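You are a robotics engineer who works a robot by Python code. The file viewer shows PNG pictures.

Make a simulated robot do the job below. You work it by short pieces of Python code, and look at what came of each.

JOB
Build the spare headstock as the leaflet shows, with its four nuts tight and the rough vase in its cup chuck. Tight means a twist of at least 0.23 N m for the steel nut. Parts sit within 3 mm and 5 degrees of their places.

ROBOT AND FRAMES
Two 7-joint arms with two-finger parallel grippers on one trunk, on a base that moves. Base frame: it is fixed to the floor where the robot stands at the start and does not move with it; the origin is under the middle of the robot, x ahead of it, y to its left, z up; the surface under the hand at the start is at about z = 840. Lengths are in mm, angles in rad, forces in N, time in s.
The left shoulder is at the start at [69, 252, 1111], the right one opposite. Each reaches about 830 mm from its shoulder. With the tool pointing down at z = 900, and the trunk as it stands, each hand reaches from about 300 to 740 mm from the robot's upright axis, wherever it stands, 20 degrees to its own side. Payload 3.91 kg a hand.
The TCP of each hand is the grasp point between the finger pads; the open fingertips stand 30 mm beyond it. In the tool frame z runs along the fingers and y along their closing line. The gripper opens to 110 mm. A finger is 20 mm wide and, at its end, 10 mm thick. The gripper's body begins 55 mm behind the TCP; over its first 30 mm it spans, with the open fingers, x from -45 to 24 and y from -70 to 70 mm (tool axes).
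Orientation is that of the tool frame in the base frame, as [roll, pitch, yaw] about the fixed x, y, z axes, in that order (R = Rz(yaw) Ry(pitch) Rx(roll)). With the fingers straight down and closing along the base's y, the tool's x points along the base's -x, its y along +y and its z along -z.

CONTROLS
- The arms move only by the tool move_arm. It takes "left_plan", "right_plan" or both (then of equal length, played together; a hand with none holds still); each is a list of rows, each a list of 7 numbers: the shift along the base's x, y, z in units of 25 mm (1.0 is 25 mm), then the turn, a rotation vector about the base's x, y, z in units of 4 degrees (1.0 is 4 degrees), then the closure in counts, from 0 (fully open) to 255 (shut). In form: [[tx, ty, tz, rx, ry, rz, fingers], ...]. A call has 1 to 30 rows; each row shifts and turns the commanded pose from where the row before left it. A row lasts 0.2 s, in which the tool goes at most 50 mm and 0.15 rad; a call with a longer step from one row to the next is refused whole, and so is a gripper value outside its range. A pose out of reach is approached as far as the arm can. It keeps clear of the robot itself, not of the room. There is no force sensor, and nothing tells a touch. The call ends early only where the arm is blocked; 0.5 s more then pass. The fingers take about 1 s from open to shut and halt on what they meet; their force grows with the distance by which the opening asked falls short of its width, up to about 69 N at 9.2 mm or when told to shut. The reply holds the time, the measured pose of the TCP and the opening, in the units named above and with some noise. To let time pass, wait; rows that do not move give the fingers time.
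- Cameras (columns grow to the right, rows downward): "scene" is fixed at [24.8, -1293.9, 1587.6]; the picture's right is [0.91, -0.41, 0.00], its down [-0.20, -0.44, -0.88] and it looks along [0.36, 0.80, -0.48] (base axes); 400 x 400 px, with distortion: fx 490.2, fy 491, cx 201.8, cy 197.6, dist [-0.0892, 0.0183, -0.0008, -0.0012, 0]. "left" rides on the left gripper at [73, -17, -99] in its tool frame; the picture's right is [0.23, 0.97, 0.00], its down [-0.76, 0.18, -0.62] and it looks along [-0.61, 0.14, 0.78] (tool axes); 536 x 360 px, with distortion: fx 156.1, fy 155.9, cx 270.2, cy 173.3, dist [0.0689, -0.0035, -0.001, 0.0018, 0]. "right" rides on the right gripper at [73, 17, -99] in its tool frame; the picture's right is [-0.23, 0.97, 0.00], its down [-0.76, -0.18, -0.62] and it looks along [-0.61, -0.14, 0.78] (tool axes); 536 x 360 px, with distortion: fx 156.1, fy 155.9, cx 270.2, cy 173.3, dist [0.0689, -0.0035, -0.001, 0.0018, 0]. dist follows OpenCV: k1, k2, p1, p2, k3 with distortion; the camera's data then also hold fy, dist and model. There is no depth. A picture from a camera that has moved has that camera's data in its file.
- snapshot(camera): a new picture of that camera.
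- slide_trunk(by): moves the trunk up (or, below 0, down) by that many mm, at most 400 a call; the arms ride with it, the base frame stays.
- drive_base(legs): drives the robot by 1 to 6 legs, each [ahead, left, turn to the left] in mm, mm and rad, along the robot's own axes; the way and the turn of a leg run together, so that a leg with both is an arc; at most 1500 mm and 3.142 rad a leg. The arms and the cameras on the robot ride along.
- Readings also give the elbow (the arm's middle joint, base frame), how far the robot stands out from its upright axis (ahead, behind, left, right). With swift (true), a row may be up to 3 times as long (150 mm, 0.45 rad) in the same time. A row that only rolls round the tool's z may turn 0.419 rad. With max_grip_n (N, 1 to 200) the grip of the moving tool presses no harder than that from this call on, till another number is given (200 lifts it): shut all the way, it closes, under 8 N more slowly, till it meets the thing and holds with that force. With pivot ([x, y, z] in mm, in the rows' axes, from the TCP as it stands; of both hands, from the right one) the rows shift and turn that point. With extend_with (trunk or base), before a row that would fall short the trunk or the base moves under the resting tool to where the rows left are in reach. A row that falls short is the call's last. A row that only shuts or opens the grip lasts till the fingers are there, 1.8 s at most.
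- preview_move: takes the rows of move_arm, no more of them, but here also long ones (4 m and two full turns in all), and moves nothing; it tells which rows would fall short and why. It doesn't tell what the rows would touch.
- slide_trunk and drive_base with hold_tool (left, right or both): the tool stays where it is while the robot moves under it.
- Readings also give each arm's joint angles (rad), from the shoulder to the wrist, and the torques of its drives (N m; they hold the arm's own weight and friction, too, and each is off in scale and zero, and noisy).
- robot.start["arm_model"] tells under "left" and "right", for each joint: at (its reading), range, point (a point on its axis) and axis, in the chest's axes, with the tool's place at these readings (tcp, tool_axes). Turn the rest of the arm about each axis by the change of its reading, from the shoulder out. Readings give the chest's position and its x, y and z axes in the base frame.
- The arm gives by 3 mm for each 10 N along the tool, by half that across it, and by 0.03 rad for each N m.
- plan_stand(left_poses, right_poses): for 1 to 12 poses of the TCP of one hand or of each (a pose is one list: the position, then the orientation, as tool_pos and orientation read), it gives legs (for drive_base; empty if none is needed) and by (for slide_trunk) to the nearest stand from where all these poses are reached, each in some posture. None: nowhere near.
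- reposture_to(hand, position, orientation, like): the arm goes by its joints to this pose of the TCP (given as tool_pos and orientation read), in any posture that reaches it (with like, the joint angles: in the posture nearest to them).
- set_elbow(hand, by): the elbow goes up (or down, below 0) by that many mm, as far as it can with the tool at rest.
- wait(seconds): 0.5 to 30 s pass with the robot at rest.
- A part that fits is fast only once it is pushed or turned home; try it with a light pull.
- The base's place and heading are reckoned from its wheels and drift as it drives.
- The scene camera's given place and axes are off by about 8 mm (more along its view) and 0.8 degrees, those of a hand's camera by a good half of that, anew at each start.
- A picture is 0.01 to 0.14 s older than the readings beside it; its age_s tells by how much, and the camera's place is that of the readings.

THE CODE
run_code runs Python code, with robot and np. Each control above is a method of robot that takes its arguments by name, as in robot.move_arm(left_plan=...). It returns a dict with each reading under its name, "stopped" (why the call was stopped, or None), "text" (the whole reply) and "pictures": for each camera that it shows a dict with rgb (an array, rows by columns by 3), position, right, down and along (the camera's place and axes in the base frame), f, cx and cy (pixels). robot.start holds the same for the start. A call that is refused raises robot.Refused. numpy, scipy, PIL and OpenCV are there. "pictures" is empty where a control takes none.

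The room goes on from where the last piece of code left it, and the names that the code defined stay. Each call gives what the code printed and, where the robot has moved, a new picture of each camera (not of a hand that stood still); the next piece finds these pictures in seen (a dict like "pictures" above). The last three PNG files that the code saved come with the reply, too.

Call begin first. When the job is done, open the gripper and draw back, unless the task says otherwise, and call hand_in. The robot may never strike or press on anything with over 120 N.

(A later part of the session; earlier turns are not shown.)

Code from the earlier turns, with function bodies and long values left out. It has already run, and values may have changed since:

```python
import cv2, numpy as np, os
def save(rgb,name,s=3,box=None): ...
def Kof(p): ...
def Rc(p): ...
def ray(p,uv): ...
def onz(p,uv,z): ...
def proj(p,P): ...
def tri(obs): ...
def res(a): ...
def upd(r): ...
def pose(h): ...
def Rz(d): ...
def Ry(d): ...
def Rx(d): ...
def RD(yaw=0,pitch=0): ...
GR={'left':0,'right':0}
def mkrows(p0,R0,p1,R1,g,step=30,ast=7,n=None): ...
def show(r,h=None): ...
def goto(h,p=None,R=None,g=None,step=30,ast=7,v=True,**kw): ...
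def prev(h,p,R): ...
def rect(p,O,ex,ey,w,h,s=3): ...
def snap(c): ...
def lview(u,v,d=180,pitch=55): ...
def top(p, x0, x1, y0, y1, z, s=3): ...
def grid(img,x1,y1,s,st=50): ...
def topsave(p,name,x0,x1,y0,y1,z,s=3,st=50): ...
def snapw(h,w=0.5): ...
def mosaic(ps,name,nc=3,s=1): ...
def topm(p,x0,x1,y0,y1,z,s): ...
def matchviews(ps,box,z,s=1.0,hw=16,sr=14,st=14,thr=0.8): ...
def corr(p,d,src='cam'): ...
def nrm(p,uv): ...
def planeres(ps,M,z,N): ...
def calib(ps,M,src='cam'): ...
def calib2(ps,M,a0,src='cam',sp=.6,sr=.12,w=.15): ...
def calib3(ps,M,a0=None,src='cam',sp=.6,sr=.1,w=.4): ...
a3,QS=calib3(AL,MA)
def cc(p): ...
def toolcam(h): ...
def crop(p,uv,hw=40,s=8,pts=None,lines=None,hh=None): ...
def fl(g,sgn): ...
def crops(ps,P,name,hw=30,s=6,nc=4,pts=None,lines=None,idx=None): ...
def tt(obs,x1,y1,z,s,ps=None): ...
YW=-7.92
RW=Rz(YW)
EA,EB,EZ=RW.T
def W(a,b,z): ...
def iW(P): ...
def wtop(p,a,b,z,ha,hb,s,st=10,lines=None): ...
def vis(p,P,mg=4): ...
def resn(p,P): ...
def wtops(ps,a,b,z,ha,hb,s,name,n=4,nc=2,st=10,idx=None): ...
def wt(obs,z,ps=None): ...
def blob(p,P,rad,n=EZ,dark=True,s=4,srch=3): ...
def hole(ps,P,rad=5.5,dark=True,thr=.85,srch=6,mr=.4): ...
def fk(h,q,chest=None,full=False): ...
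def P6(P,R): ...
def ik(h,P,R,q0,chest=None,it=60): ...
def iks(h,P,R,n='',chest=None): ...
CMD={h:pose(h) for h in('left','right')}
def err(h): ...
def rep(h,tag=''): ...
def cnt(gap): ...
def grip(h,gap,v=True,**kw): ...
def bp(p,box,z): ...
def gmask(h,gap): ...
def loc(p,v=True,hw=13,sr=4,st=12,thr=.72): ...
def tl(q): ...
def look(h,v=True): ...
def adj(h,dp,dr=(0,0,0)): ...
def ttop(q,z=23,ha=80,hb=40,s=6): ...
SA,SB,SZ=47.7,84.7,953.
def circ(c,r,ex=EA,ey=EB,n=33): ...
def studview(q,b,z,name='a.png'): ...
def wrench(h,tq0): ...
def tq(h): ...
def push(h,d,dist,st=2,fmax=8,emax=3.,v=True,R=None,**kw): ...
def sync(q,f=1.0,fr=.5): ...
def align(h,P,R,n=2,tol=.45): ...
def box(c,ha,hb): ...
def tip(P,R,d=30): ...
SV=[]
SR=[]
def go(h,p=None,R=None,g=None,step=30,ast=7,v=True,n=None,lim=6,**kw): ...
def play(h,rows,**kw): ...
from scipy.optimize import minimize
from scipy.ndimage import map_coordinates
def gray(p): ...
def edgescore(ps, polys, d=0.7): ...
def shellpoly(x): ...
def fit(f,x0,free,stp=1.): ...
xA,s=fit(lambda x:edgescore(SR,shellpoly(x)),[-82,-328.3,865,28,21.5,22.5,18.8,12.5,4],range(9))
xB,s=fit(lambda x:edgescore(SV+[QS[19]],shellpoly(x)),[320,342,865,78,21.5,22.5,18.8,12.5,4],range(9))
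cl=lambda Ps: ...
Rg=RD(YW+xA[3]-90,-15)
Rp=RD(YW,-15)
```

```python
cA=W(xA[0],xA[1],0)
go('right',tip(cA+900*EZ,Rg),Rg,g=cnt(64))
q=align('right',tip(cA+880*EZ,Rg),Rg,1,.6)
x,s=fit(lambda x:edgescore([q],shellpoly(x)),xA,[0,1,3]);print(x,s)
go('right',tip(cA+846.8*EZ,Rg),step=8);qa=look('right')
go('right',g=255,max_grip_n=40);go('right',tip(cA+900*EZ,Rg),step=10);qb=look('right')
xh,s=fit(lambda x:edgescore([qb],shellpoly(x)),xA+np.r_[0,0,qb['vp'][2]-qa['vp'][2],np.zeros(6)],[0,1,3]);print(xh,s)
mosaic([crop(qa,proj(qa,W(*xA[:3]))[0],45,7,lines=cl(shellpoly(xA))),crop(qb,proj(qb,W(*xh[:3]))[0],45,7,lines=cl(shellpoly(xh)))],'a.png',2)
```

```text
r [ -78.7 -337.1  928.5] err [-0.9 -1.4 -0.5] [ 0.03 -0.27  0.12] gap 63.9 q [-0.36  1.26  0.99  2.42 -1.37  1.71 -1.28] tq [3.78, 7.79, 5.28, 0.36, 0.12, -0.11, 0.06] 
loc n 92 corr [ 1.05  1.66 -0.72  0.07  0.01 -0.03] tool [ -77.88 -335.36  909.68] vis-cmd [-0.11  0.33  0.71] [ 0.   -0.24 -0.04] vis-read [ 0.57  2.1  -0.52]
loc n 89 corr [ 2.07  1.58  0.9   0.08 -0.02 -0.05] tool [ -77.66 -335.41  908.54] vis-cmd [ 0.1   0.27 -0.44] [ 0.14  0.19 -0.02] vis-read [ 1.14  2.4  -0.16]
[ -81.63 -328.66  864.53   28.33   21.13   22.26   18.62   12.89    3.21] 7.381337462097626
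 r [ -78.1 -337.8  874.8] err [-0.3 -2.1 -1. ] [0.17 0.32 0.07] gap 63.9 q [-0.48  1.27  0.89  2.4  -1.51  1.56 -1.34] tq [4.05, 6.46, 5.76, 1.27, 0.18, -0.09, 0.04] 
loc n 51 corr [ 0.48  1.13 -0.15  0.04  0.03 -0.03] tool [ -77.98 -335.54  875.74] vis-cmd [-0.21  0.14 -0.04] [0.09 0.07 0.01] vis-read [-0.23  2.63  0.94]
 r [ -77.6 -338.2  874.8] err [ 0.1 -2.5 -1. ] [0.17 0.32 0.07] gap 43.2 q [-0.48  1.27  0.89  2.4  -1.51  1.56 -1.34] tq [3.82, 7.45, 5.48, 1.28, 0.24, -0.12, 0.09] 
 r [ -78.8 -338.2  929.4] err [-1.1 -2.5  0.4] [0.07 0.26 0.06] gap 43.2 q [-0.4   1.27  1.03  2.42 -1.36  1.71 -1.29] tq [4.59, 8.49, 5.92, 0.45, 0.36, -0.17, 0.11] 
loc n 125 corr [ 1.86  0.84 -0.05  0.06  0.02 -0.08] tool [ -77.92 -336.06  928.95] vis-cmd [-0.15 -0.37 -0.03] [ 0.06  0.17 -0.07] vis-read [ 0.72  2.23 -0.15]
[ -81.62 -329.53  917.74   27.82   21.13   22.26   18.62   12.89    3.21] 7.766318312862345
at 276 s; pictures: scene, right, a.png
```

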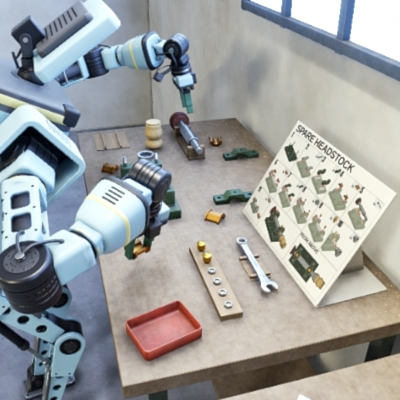

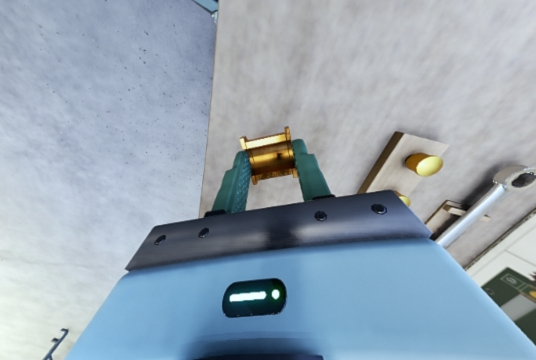

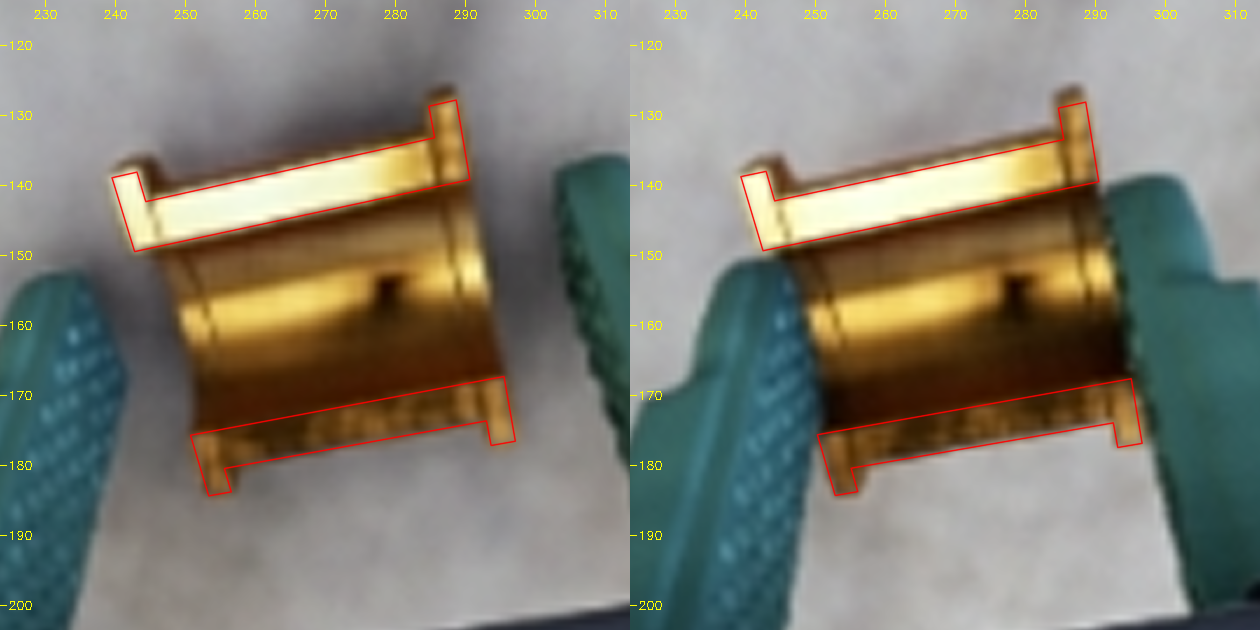

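```python
def inhand(q,P,R): return q['vR'].T@(P-q['vp']),q['vR'].T@R
def toolfor(ih,P,R):
    Rt=R@ih[1].T;return P-Rt@ih[0],Rt
IH=inhand(qb,W(*xh[:3]),RW@Rz(xh[3]));print(IH[0])
go('right',tip(cA+980*EZ,Rg));go('right',*toolfor(IH,W(0,-85.8,1005),RW@Rz(90)))
q=align('right',*toolfor(IH,W(0,-85.8,942),RW@Rz(90)),1,.4)
def shellchk(q,b,name='a.png'):
    P=iW(q['vp']+q['vR']@IH[0]);x0=xA.copy();x0[:3]=P;x0[3]=90
    x,s=fit(lambda x:edgescore([q],shellpoly(x)),x0,[0,1,3],.5);print('pred',P,'fit',x[:4],s)
    save(crop(q,proj(q,W(0,b,925))[0],70,7,lines=cl(shellpoly(x))+[box(W(0,b,921),61.7,16.85),circ(W(-SA,np.sign(b)*SB,SZ),4)],hh=80),name,1);return x
x=shellchk(q,-85.8)
```

```text
[ 4.32 -0.14 12.78]
 r [ -79.7 -337.1 1009.8] err [-1.9 -1.4  0.8] [0.17 0.32 0.07] gap 43.2 q [-0.26  1.36  1.19  2.38 -1.11  1.88 -1.18] tq [4.95, 9.31, 5.62, -1.14, 0.21, -0.14, 0.09] 
 r [   6.7  -89.3 1017.5] err [-0.8 -3.7  1.3] [-0.08  0.16  0.  ] gap 43.2 q [-0.55  2.47  1.25  2.02 -0.94  1.48 -1.79] tq [15.88, 0.99, 6.8, -2.31, 0.27, -0.04, 0.16] 
loc n 211 corr [ 1.22 -0.29  0.13 -0.02  0.04 -0.01] tool [  6.75 -87.07 952.71] vis-cmd [-0.75 -1.5  -0.5 ] [-0.11  0.09 -0.11] vis-read [0.48 0.83 0.71]
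loc n 203 corr [ 0.55  1.17 -0.51  0.03  0.14  0.02] tool [  7.19 -85.79 953.45] vis-cmd [-0.31 -0.22  0.24] [-0.09  0.09 -0.11] vis-read [-0.16  1.16 -0.05]
pred [ -0.33 -86.02 942.25] fit [ -0.47 -86.03 942.25  90.3 ] 9.715986355786487
at 282 s; pictures: scene, right, a.png
```

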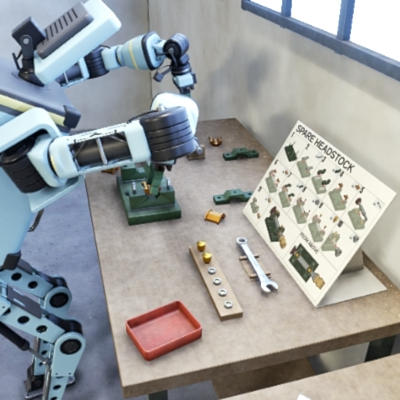

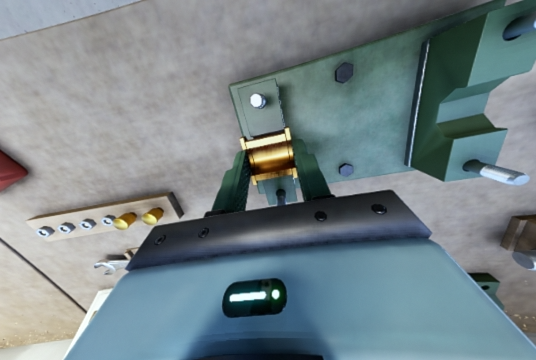

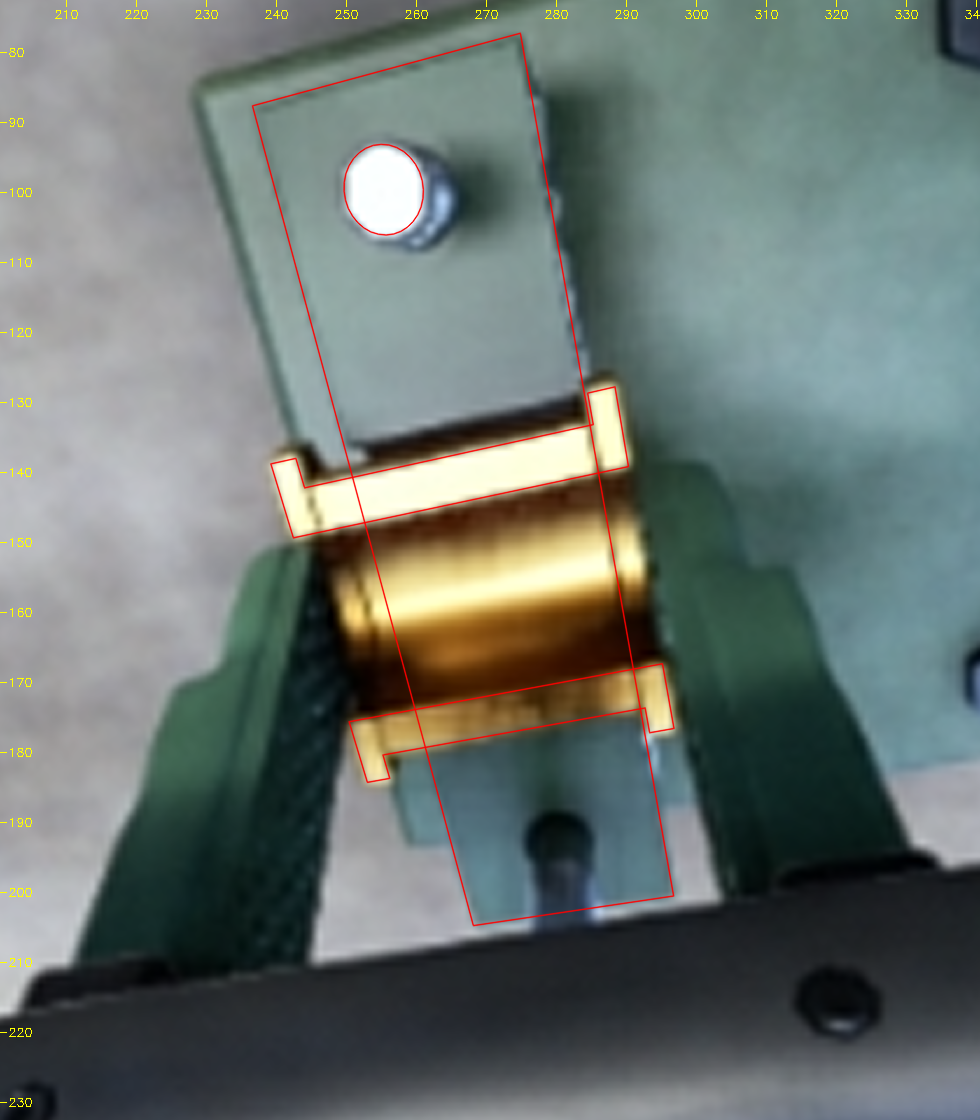

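```python
go('right',CMD['right'][0]+.5*EA+.2*EB,v=False)
push('right',-EZ,25,2,fmax=6,emax=3)
q=look('right');x=shellchk(q,-85.8)
```

```text
[  8.  -85.4 951.2] err [ 0.1 -1.6  1.3] [-0.1  0.2 -0.1] F [0. 0. 0.] M [0. 0. 0.]
  [  8.  -85.4 949.2] err [-0.7 -1.2 -1. ] [-0.1  0.2 -0.1] F [-1.3 -2.7  1.7] M [ 0.51 -0.35 -0.2 ]
  [  8.  -85.4 947.2] err [-0.8 -1.9 -0. ] [-0.1  0.2 -0.1] F [-0.2 -2.6  0.8] M [ 0.47 -0.1  -0.19]
  [  8.  -85.4 945.2] err [ 1.  -1.6 -0.5] [-0.1  0.2 -0.1] F [-1.2 -3.1  1.1] M [ 0.57 -0.31 -0.21]
  [  8.  -85.4 943.2] err [-0.2 -2.2 -1.2] [-0.1  0.2 -0.1] F [-1.2 -2.4  2.3] M [ 0.42 -0.28 -0.14]
  [  8.  -85.4 941.2] err [ 0.5 -1.   1.1] [-0.1  0.2 -0.1] F [ 0.1 -2.4  2.6] M [ 0.43 -0.13 -0.14]
  [  8.  -85.4 939.2] err [ 0.3 -1.5  0.3] [-0.1  0.2 -0.1] F [-0.4 -2.5  1.5] M [ 0.45 -0.18 -0.16]
  [  8.  -85.4 937.2] err [ 0.5 -1.1 -1.1] [-0.1  0.2 -0.1] F [-0.2 -1.9  1.6] M [ 0.37 -0.15 -0.13]
  [  8.  -85.4 935.2] err [ 0.1 -1.6  1.2] [-0.1  0.2 -0.1] F [-0.8 -3.   1.3] M [ 0.56 -0.24 -0.17]
  [  8.  -85.4 933.2] err [ 0.9 -2.2  1.8] [-0.1  0.2 -0.1] F [-0.7 -3.   2.8] M [ 0.5  -0.24 -0.16]
  [  8.  -85.4 931.2] err [-0.2 -1.9  1.4] [-0.1  0.2 -0.1] F [-0.9 -1.6  4.4] M [ 0.16 -0.21 -0.1 ]
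  [  8.  -85.4 929.2] err [-0.2 -1.9  3.4] [-0.1  0.2 -0.1] F [-2.4 -4.5  8.8] M [ 0.69 -0.55 -0.23]
  contact
loc n 200 corr [ 0.02 -0.19 -0.65 -0.03  0.05 -0.03] tool [  8.11 -85.74 932.57] vis-cmd [ 0.1  -0.37  3.36] [-0.04  0.13 -0.12] vis-read [ 0.21  1.53 -0.03]
pred [  0.57 -85.96 921.38] fit [  0.42 -85.97 921.38  90.28] 10.06498898770991
at 290 s; pictures: scene, right, a.png
```

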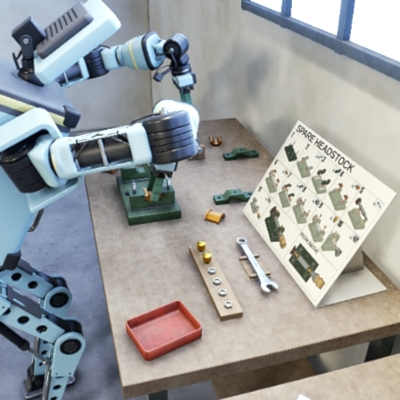

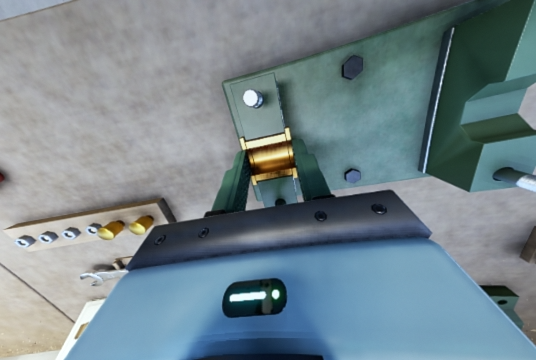

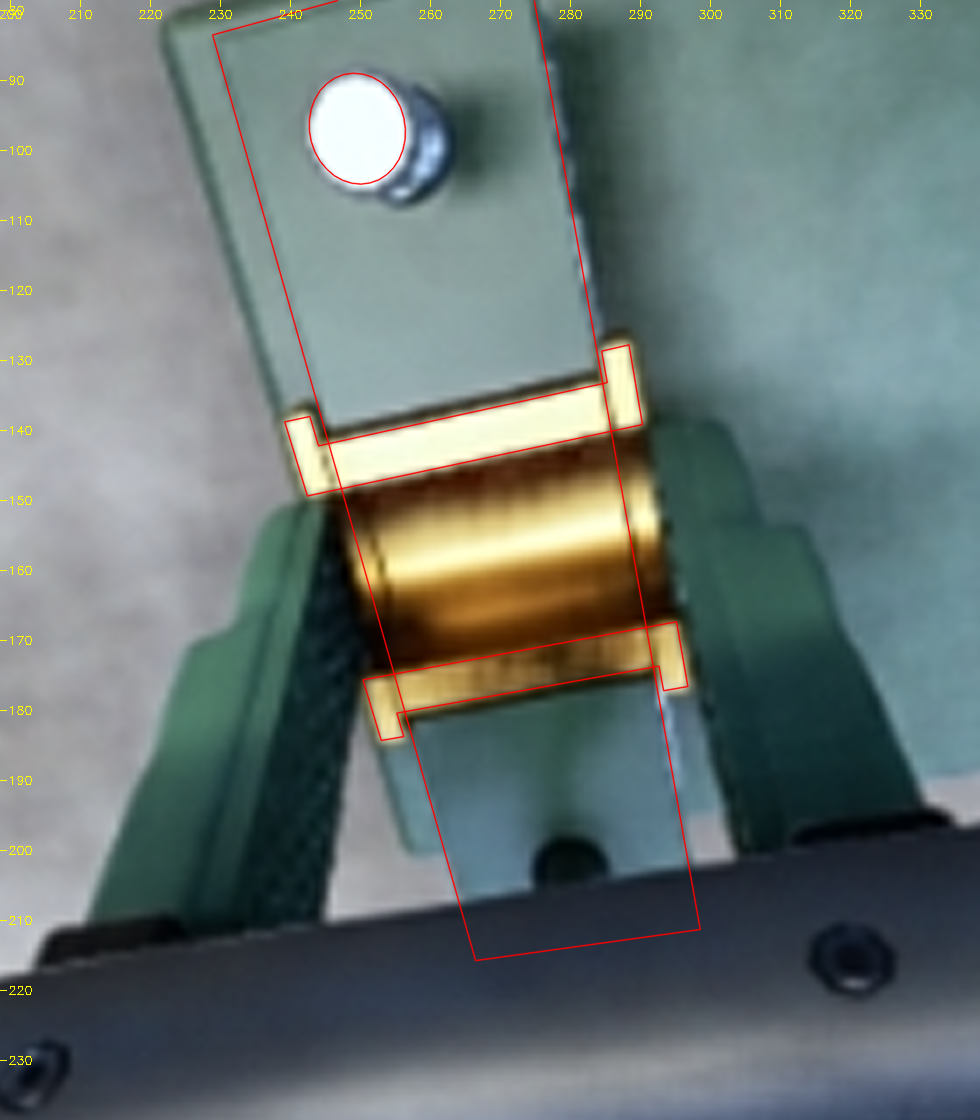

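```python
go('right',CMD['right'][0]+2.8*EZ,v=False);grip('right',62);go('right',CMD['right'][0]+80*EZ,step=15)
go('right',W(60,-350,1050),RD(YW))
SP=[]
for P,R in [(W(240,330,1000),RD(YW,0)),(W(222,230,980),RD(YW+60,0)),(W(200,400,1000),RD(YW+90,0))]:
    try: go('left',P,R);SP.append(look('left'))
    except RuntimeError as ex: print(ex)
SP+= [QS[i] for i in(17,19,20,21)]+SV
wtops(SP,222,350,885,45,180,4,'a.png',idx=[0,1,2,3,4,7],nc=1)
Rg=RD(YW+xB[3]-90,20);iks('left',tip(W(xB[0],xB[1],847.5),Rg),Rg,'shellB')
```

```text
r [  7.8 -87.3 932.6] err [-0.2 -1.9  0.6] [-0.08  0.16 -0.06] gap 61.8 q [-0.68  2.48  1.15  2.06 -1.11  1.32 -1.78] tq [15.58, 1.39, 6.78, -1.35, 0.2, 0.05, 0.1] 
 r [   7.6  -87.  1011.1] err [-0.4 -1.6 -0.9] [ 0.03  0.16 -0.09] gap 61.8 q [-0.55  2.47  1.24  2.02 -0.95  1.46 -1.79] tq [15.43, 1.86, 6.4, -2.37, 0.31, 0.07, 0.04] 
 r [  59.3 -352.5 1048.4] err [-0.7 -2.5 -1.6] [0.32 0.06 0.04] gap 61.8 q [-0.34  1.77  1.19  2.   -1.31  1.8  -2.37] tq [10.5, 7.93, 6.62, -1.23, -0.14, 0.03, 0.15] 
 l [ 239.9  329.  1001.6] err [-0.1 -1.   1.6] [0.03 0.   0.15] gap 53.9 q [ 2.17  0.34 -1.46  0.79 -1.61  1.74 -2.83] tq [23.39, 0.84, 6.03, -0.05, 0.15, -0.03, 0.19] 
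loc n 49 corr [-0.45 -0.24 -0.44 -0.03  0.06  0.06] tool [ 239.81  329.33 1001.05] vis-cmd [-0.19 -0.67  1.05] [-0.03 -0.08  0.24] vis-read [-0.21  0.05 -0.75]
 l [222.9 229.6 981. ] err [ 0.9 -0.4  1. ] [0.17 0.07 0.38] gap 53.9 q [ 2.13  0.27 -1.44  0.99 -1.61  1.72 -1.51] tq [23.31, -0.09, 6.73, -0.02, 0.16, -0.05, 0.12] 
loc n 158 corr [ 0.26  0.65  0.96  0.01 -0.02 -0.05] tool [223.08 229.55 980.35] vis-cmd [ 1.08 -0.45  0.35] [0.08 0.05 0.22] vis-read [ 0.08  0.06 -0.75]
 l [202.4 402.  998.1] err [ 2.4  2.  -1.9] [-0.17  0.38  0.46] gap 53.9 q [ 2.15  0.58 -1.42  1.01 -1.62  1.77 -1.26] tq [22.72, -0.18, 6.92, -0.11, 0.15, 0.06, 0.11] 
loc n 55 corr [ 0.01 -0.25 -0.81 -0.    0.01 -0.  ] tool [202.35 401.34 999.63] vis-cmd [ 2.35  1.34 -0.37] [-0.04  0.32  0.36] vis-read [ 0.84 -0.13  0.23]
a.png [0, 1, 2, 3, 4, 7] [array([ 163.,  315., 1102.]), array([ 198.,  156., 1082.]), array([ 218.,  325., 1101.]), array([ 205.,  200., 1160.]), array([ 191.,  306., 1204.]), array([ 186.,  323., 1029.])]
at 301 s; pictures: scene, right, left
```

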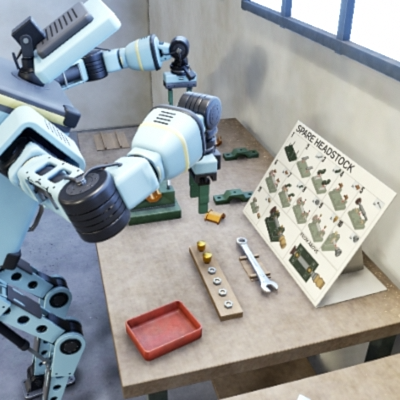

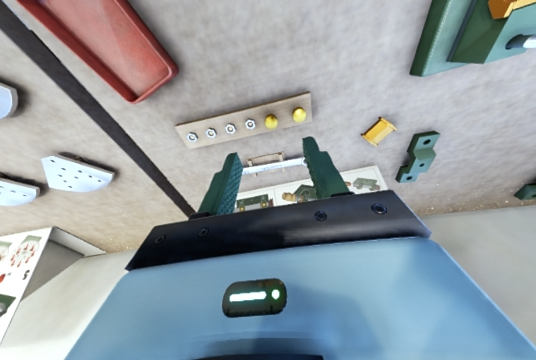

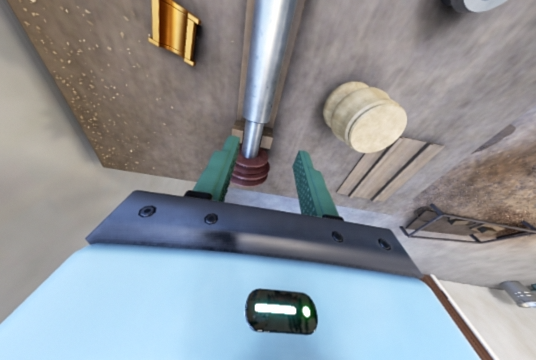

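```python
wtops(SP,222,350,885,42,180,4,'a.png',idx=[0,1,4,7],nc=1)
for pit in(15,25,30,35):
    Rg=RD(YW+xB[3]-90,pit);iks('left',tip(W(xB[0],xB[1],847.5),Rg),Rg,pit)
    Rg=RD(YW+xB[3]+90,-pit);iks('left',tip(W(xB[0],xB[1],847.5),Rg),Rg,-pit)
```

```text
a.png [0, 1, 4, 7] [array([ 163.,  315., 1102.]), array([ 198.,  156., 1082.]), array([ 191.,  306., 1204.]), array([ 186.,  323., 1029.])]
15 left [ 2.03  0.21 -1.7   0.43 -1.42  1.21  3.  ] marg 0.00 elbow [ 401.  291. 1088.]
-15 left [ 2.    0.21 -1.53  0.43 -1.59  1.25 -0.14] marg 0.40 elbow [ 401.  291. 1081.]
-15 left [ 1.99  0.21 -1.52  0.43 -1.6   1.25 -0.14] marg 0.40 elbow [ 400.  291. 1081.]
-15 left [ 1.99 -0.21  1.51  0.43  1.8   1.29 -0.61] marg 0.19 elbow [ 400.  212. 1081.]
-25 left [ 1.96  0.44 -1.53  0.87 -1.69  1.06  0.09] marg 0.84 elbow [ 382.  366. 1072.]
-25 left [ 1.96  0.44 -1.51  0.87 -1.7   1.07  0.09] marg 0.84 elbow [ 382.  366. 1071.]
-25 left [ 1.89 -0.39  1.36  0.87  2.12  1.27 -0.87] marg 0.01 elbow [ 384.  152. 1055.]
30 left [ 2.    0.51 -1.66  1.   -1.64  0.91 -2.97] marg 0.03 elbow [ 374.  387. 1082.]
-30 left [ 1.94  0.51 -1.53  1.   -1.74  0.97  0.16] marg 0.91 elbow [ 372.  387. 1067.]
-30 left [ 1.94  0.51 -1.51  1.   -1.75  0.97  0.16] marg 0.91 elbow [ 372.  387. 1065.]
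35 left [ 2.02  0.56 -1.73  1.1  -1.68  0.78 -2.89] marg 0.11 elbow [ 366.  404. 1085.]
35 left [ 1.97  0.57 -1.62  1.1   1.4  -0.83  0.24] marg 0.94 elbow [ 364.  405. 1073.]
-35 left [ 1.92  0.57 -1.54  1.1  -1.8   0.87  0.23] marg 0.97 elbow [ 363.  405. 1063.]
-35 left [ 1.92  0.57 -1.52  1.1  -1.81  0.87  0.23] marg 0.97 elbow [ 363.  405. 1061.]
at 301 s; pictures: a.png
```

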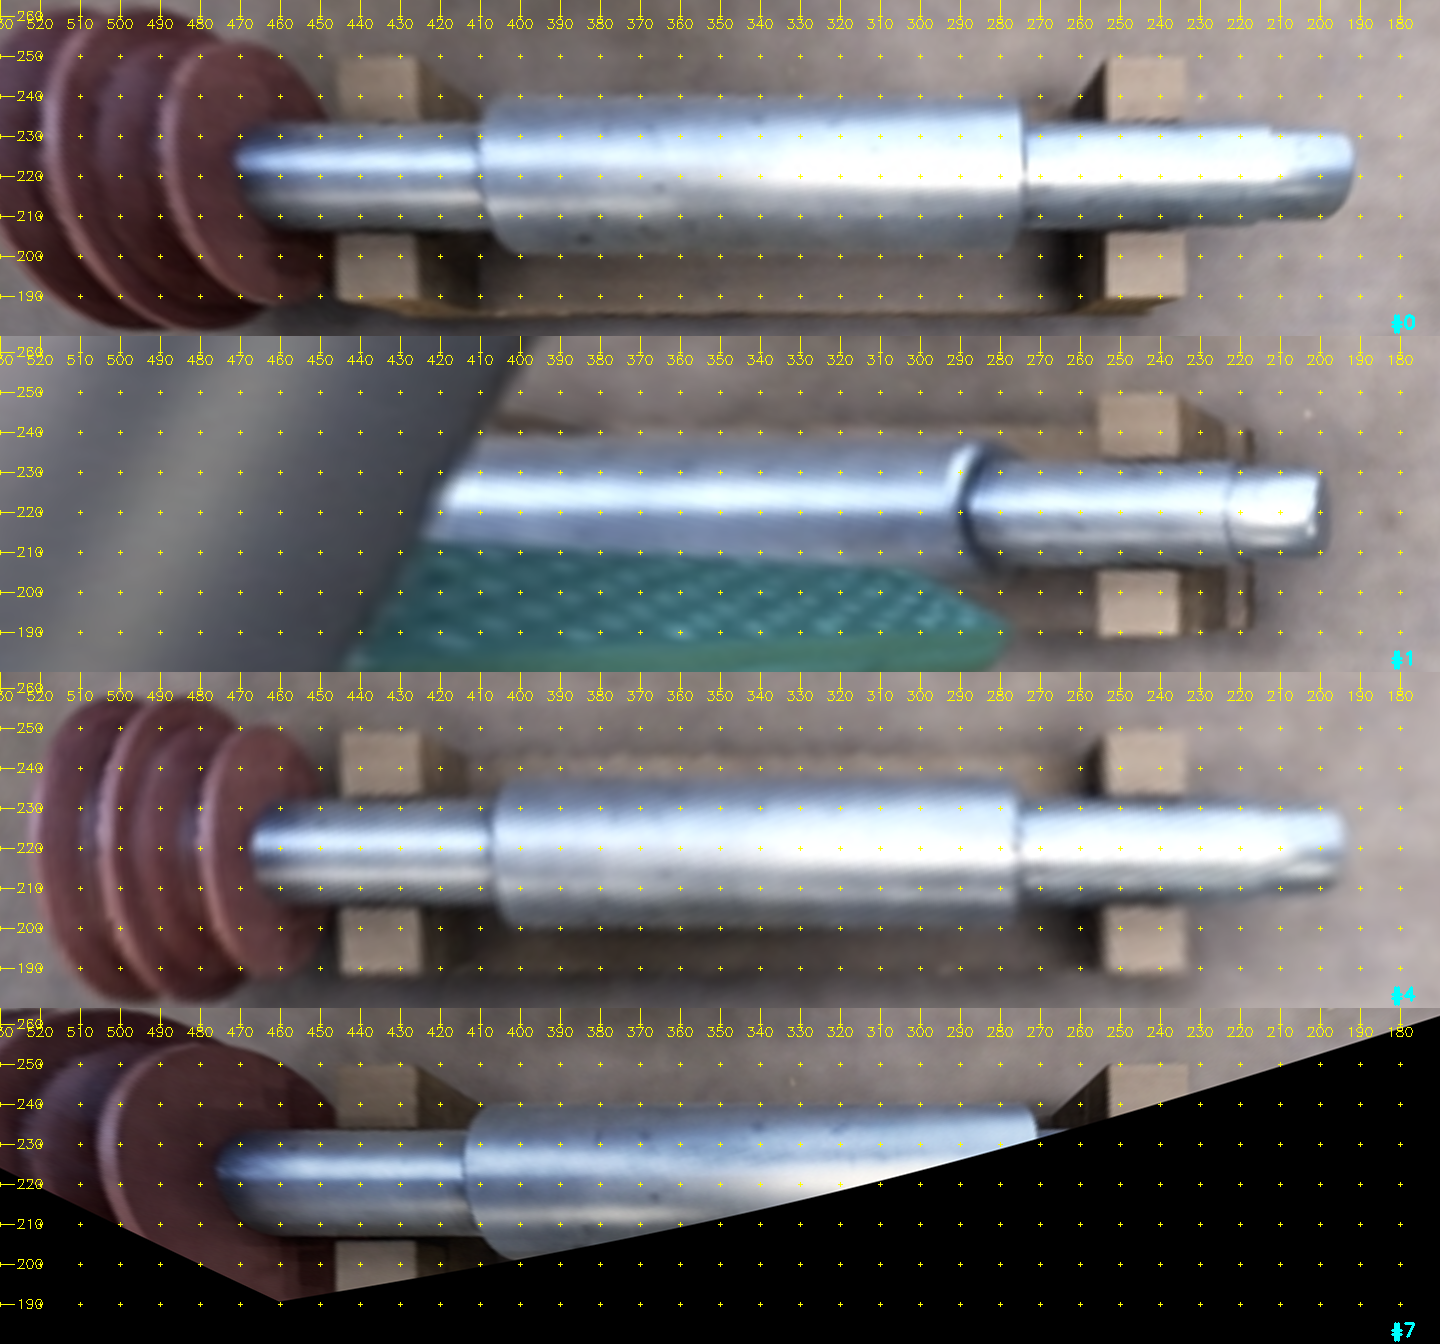

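```python
Rg=RD(YW+xB[3]+90,-20);cB=W(xB[0],xB[1],0)
go('left',tip(cB+960*EZ,Rg),Rg,g=cnt(64))
q=align('left',tip(cB+885*EZ,Rg),Rg,1,.6)
x0=xB.copy();x0[4:]=xA[4:]
xB,s=fit(lambda x:edgescore([q],shellpoly(x)),x0,[0,1,3]);print(xB,s)
mosaic([crop(q,proj(q,W(*xB[:3]))[0],45,7,lines=cl(shellpoly(xB)))],'a.png',1)
```

```text
l [313.2 344.9 987.2] err [ 2.3  0.8 -1. ] [-0.39  0.15  0.35] gap 63.9 q [ 2.11  0.32 -1.35  0.67 -1.72  1.38 -0.02] tq [24.59, 0.48, 5.31, 0.9, 0.19, -0.38, 0.14] 
loc n 81 corr [-0.13  0.3  -0.08  0.06 -0.02 -0.01] tool [311.75 344.77 913.16] vis-cmd [ 0.86  0.61 -0.03] [-0.35  0.1   0.09] vis-read [ 0.19  0.68 -0.54]
loc n 83 corr [-0.48  0.85  0.55  0.03 -0.03 -0.05] tool [311.66 343.94 913.22] vis-cmd [ 0.77 -0.21  0.03] [0.13 0.   0.11] vis-read [ 0.41 -0.2  -0.08]
[321.24 342.06 864.71  77.33  21.13  22.26  18.62  12.89   3.21] 7.577129870427317
at 307 s; pictures: scene, left, a.png
```

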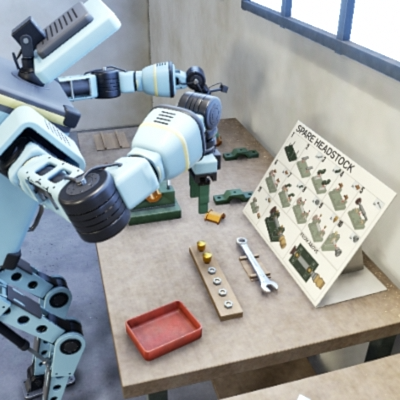

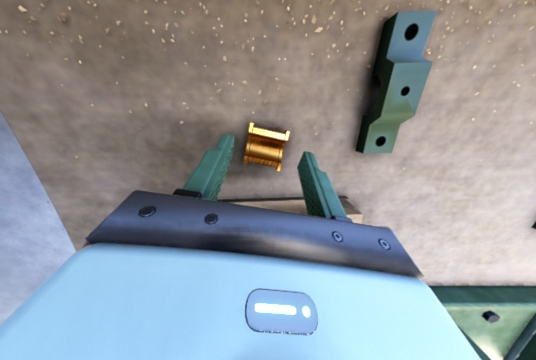

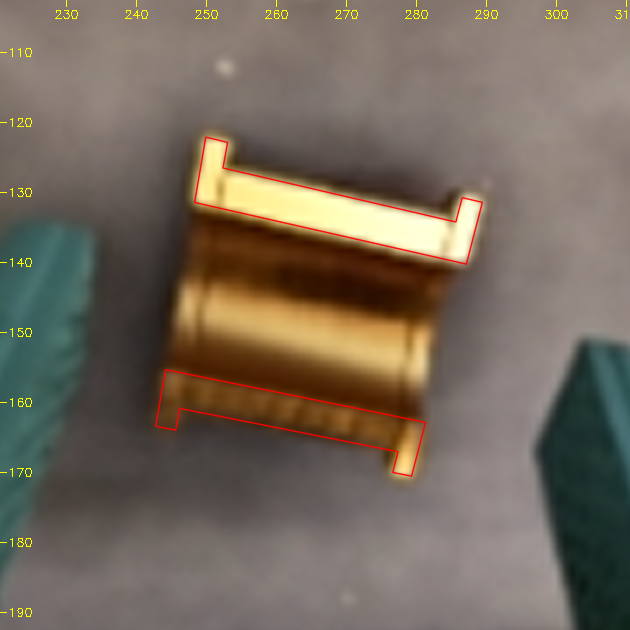

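```python
cB=W(xB[0]+1,xB[1],0)
go('left',tip(cB+847.3*EZ,Rg),step=8);qa=look('left')
go('left',g=255,max_grip_n=40);go('left',tip(cB+930*EZ,Rg),step=12);qb=look('left')
xh,s=fit(lambda x:edgescore([qb],shellpoly(x)),xB+np.r_[0,0,qb['vp'][2]-qa['vp'][2],np.zeros(6)],[0,1,3]);print(xh,s)
IH=inhand(qb,W(*xh[:3]),RW@Rz(xh[3]));print(IH[0])
go('left',*toolfor(IH,W(200,250,1010),RW@Rz(xh[3])))
go('left',*toolfor(IH,W(100,150,1010),RW@Rz(-5)))
go('left',*toolfor(IH,W(0.3,85.7,1005),RW@Rz(-90)))
q=align('left',*toolfor(IH,W(0.3,85.7,942),RW@Rz(-90)),1,.4)
x=shellchk(q,85.7)
```

```text
l [312.8 343.4 875. ] err [ 0.5 -0.8 -0.5] [0.16 0.09 0.03] gap 63.9 q [ 1.93  0.33 -1.38  0.69 -1.76  1.2  -0.01] tq [24.13, 0.57, 5.37, 1.24, 0.14, -0.33, 0.15] 
loc n 86 corr [-1.36  0.1  -0.21  0.09 -0.12 -0.02] tool [312.74 343.98 875.56] vis-cmd [ 0.51 -0.3   0.07] [ 0.15 -0.02  0.08] vis-read [-0.04 -0.07  0.46]
 l [312.8 344.1 875.3] err [ 0.5 -0.1 -0.2] [ 0.07 -0.07  0.07] gap 42.7 q [ 1.93  0.33 -1.38  0.69 -1.76  1.2  -0.01] tq [23.74, 0.63, 5.33, 0.8, 0.17, -0.33, 0.16] 
 l [311.3 343.8 957.2] err [-0.9 -0.4 -1. ] [0.15 0.03 0.09] gap 42.7 q [ 2.06  0.34 -1.36  0.71 -1.74  1.34  0.  ] tq [25.21, 0.89, 5.41, 1.34, 0.03, -0.4, 0.19] 
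loc n 55 corr [ 0.01 -0.02  0.14  0.02 -0.01  0.06] tool [312.59 344.1  957.63] vis-cmd [ 0.37 -0.18 -0.56] [0.12 0.02 0.1 ] vis-read [ 1.24 -0.05  0.43]
[321.04 341.46 946.78  77.63  21.13  22.26  18.62  12.89   3.21] 8.39479543299528
[ 4.59  0.78 13.21]
 l [ 191.6  252.6 1021.8] err [ 0.1 -0.1  0.9] [ 0.01 -0.04  0.17] gap 42.7 q [ 2.14  0.59 -1.39  1.54 -1.72  1.5   0.6 ] tq [20.68, 0.02, 9.5, -0.69, -0.08, -0.25, 0.08] 
 l [ 101.8  159.2 1021.5] err [0.3 0.5 0.6] [ 0.25 -0.04  0.4 ] gap 42.7 q [ 2.08  0.52 -1.28  1.63 -1.34  1.59 -0.65] tq [19.64, 0.71, 9.42, 0.03, 0.45, -0.4, 0.16] 
 l [   8.8   85.5 1016. ] err [-0.3  0.6  0.1] [ 0.03 -0.19  0.52] gap 42.7 q [ 2.22  0.25 -1.51  1.63 -1.09  1.76 -1.84] tq [19.64, 1.25, 8.76, -1.46, 0.52, -0.01, 0.09] 
loc n 66 corr [-0.74  0.31 -0.25  0.06  0.03  0.05] tool [  9.47  85.28 952.41] vis-cmd [ 0.35  0.34 -0.44] [ 0.12 -0.06 -0.02] vis-read [ 0.13  0.71 -1.89]
loc n 61 corr [-0.71  0.31 -0.26  0.06  0.06  0.04] tool [  9.54  85.31 952.49] vis-cmd [ 0.42  0.37 -0.37] [ 0.12 -0.03 -0.02] vis-read [ 0.2   0.74 -1.81]
pred [  0.72  86.1  941.63] fit [  0.88  86.11 941.63  89.83] 9.29859749316256
at 323 s; pictures: scene, left, a.png
```

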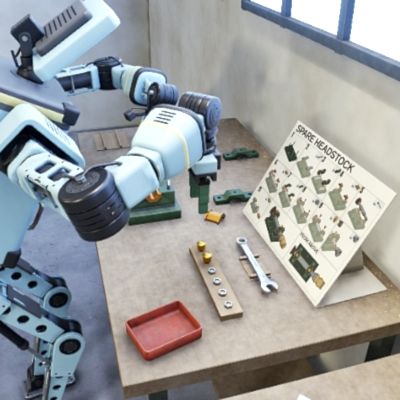

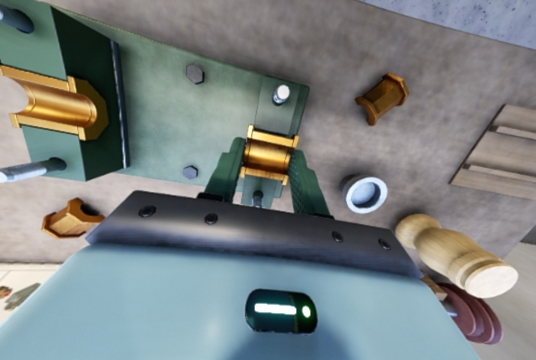

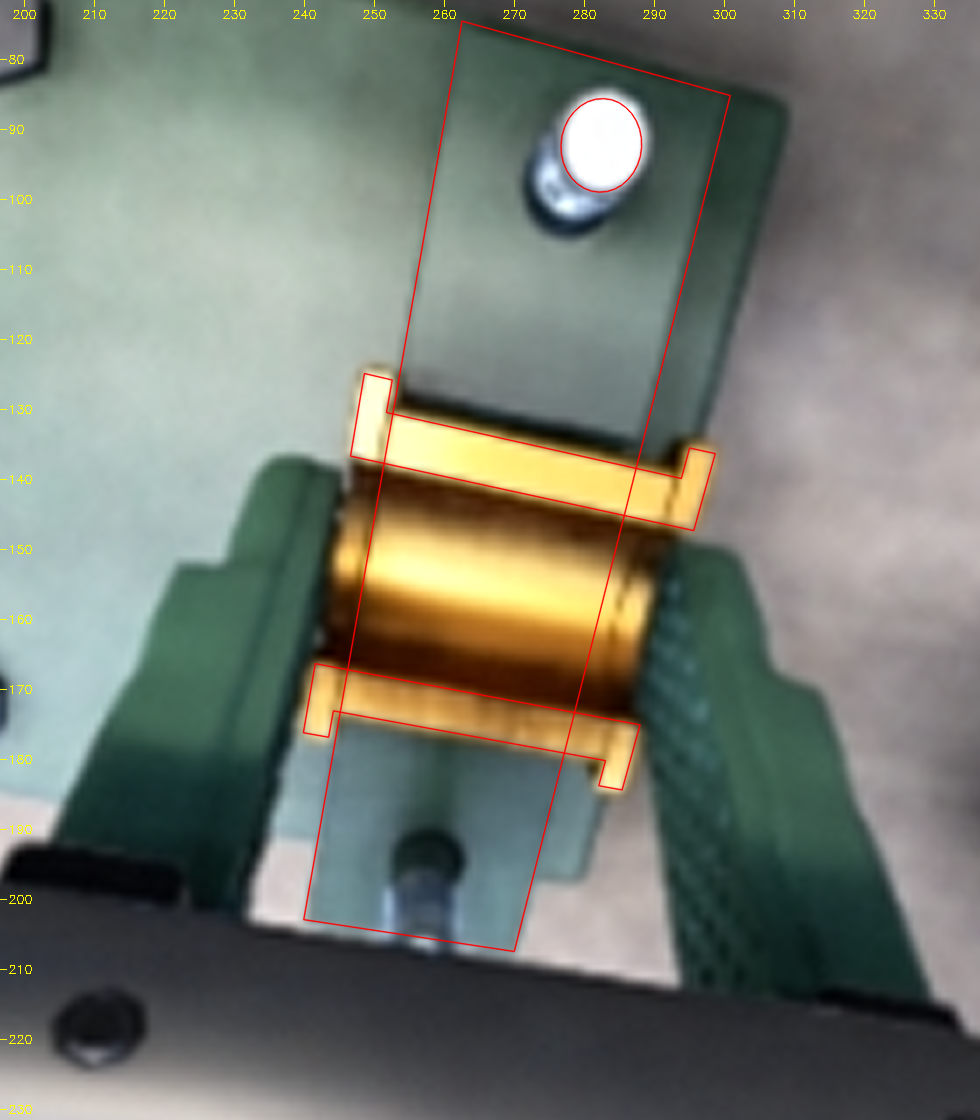

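```python
go('left',CMD['left'][0]-.5*EA-.2*EB,v=False)
push('left',-EZ,25,2,fmax=6,emax=3)
q=look('left');x=shellchk(q,85.7)
if x[2]<922.6:
    go('left',CMD['left'][0]+2.5*EZ,v=False);grip('left',62);go('left',CMD['left'][0]+70*EZ,step=15)
    go('left',W(20,0,1010),RD(YW,-10));qa=look('left');go('left',W(20,60,1010),RD(YW+40,-10));qb=look('left')
    for b in(86,-86):
        x0=xA.copy();x0[:4]=0,b,921.3,90
        x,s=fit(lambda x:edgescore([qa,qb],shellpoly(x)),x0,[0,1,2,3],.5);print(x,s)
    wtops([qa,qb],0,0,921.3,70,120,4,'b.png',idx=[0,1],st=10,nc=1)
```

```text
[  8.6  84.7 950.9] err [0.1 0.3 1.3] [ 0.1 -0.1 -0. ] F [0. 0. 0.] M [0. 0. 0.]
  [  8.6  84.7 948.9] err [-0.1 -0.4 -0.2] [ 0.1 -0.1 -0. ] F [ 2.1 -1.2 -0.5] M [ 0.18  0.41 -0.06]
  [  8.6  84.7 946.9] err [-0.2 -0.7  0. ] [ 0.1 -0.1 -0. ] F [ 0.6 -0.4 -0.5] M [ 0.06  0.14 -0.03]
  [  8.6  84.7 944.9] err [ 0.5 -0.5  0.9] [ 0.1 -0.1 -0. ] F [ 1.1 -0.5  0.8] M [ 0.06  0.14 -0.06]
  [  8.6  84.7 942.9] err [-0.2 -0.5  1.3] [ 0.1 -0.1 -0. ] F [ 0.9  0.2 -0.5] M [-0.09  0.15  0.02]
  [  8.6  84.7 940.9] err [ 0.1 -0.4  0.6] [ 0.1 -0.1 -0. ] F [ 0.8 -0.3  0.2] M [ 0.06  0.08 -0.02]
  [  8.6  84.7 938.9] err [0.1 0.3 1.2] [ 0.1 -0.1 -0. ] F [-0.4 -0.4 -0.1] M [ 0.03 -0.28  0.  ]
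  [  8.6  84.7 936.9] err [-0.1 -1.   1.1] [ 0.1 -0.1 -0. ] F [-0.9  0.8 -1.1] M [-0.24 -0.26  0.12]
  [  8.6  84.7 934.9] err [ 0.3 -0.2 -0.2] [ 0.1 -0.1 -0. ] F [ 2.8 -1.1  0.2] M [ 0.16  0.53 -0.04]
  [  8.6  84.7 932.9] err [ 0.7 -0.8 -0.6] [ 0.1 -0.1 -0. ] F [ 0.6 -0.6 -0.4] M [ 0.04  0.08 -0.03]
  [  8.6  84.7 930.9] err [ 0.8 -0.8  1.1] [ 0.1 -0.1 -0. ] F [-1.2  1.3  3.4] M [-0.29 -0.29  0.11]
  [  8.6  84.7 928.9] err [ 0.8 -0.9  3.1] [0.1 0.1 0. ] F [-0.8  1.2  9. ] M [-0.21 -0.04  0.15]
  contact
loc n 51 corr [ 0.41  0.6  -0.2   0.08  0.04  0.06] tool [  8.76  84.57 931.98] vis-cmd [ 0.14 -0.16  3.12] [ 0.2   0.12 -0.05] vis-read [-0.67  0.7  -0.02]
pred [ -0.09  85.38 921.15] fit [  0.14  85.41 921.15  89.8 ] 9.570086573538635
 l [  9.6  85.2 931. ] err [ 0.9  0.5 -0.4] [0.15 0.1  0.02] gap 61.8 q [ 2.08  0.26 -1.59  1.66 -1.23  1.66 -1.87] tq [18.49, 0.67, 8.33, -0.05, 0.37, 0.02, 0.12] 
 l [   9.5   84.9 1002.7] err [0.9 0.2 1.3] [0.15 0.1  0.02] gap 61.8 q [ 2.19  0.26 -1.52  1.64 -1.11  1.75 -1.85] tq [19.0, 0.38, 8.38, -1.17, 0.49, 0.12, 0.21] 
 l [  20.6   -1.1 1011. ] err [ 0.6 -1.1  1. ] [0.03 0.2  0.2 ] gap 61.8 q [ 2.24  0.03 -1.52  1.52 -1.23  1.67 -1.76] tq [17.85, 2.37, 8.35, -1.42, 0.21, -0.02, 0.14] 
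loc n 134 corr [ 0.69 -0.   -1.22 -0.06  0.    0.1 ] tool [  21.02    0.51 1010.42] vis-cmd [1.02 0.51 0.42] [-0.08  0.19  0.25] vis-read [ 0.54  1.13 -0.78]
 l [  20.7   59.9 1011.7] err [ 0.7 -0.1  1.7] [-0.23 -0.31  0.39] gap 61.8 q [ 2.26  0.28 -1.56  1.74 -1.22  1.52 -1.11] tq [19.7, 1.67, 8.29, -1.24, 0.32, -0.21, 0.1] 
loc n 67 corr [-0.34  1.02  0.19 -0.01 -0.04 -0.02] tool [  20.95   60.41 1010.57] vis-cmd [0.95 0.41 0.57] [-0.16 -0.16  0.22] vis-read [ 0.38 -0.78 -1.23]
[  0.27  84.71 922.75  89.96  21.13  22.26  18.62  12.89   3.21] 7.892078999103376
[ -0.24 -84.97 923.56  90.51  21.13  22.26  18.62  12.89   3.21] 7.620969976333059
b.png [0, 1] [array([ -36.,  -14., 1124.]), array([ -14.,   13., 1124.])]
at 337 s; pictures: scene, left, a.png, b.png
```

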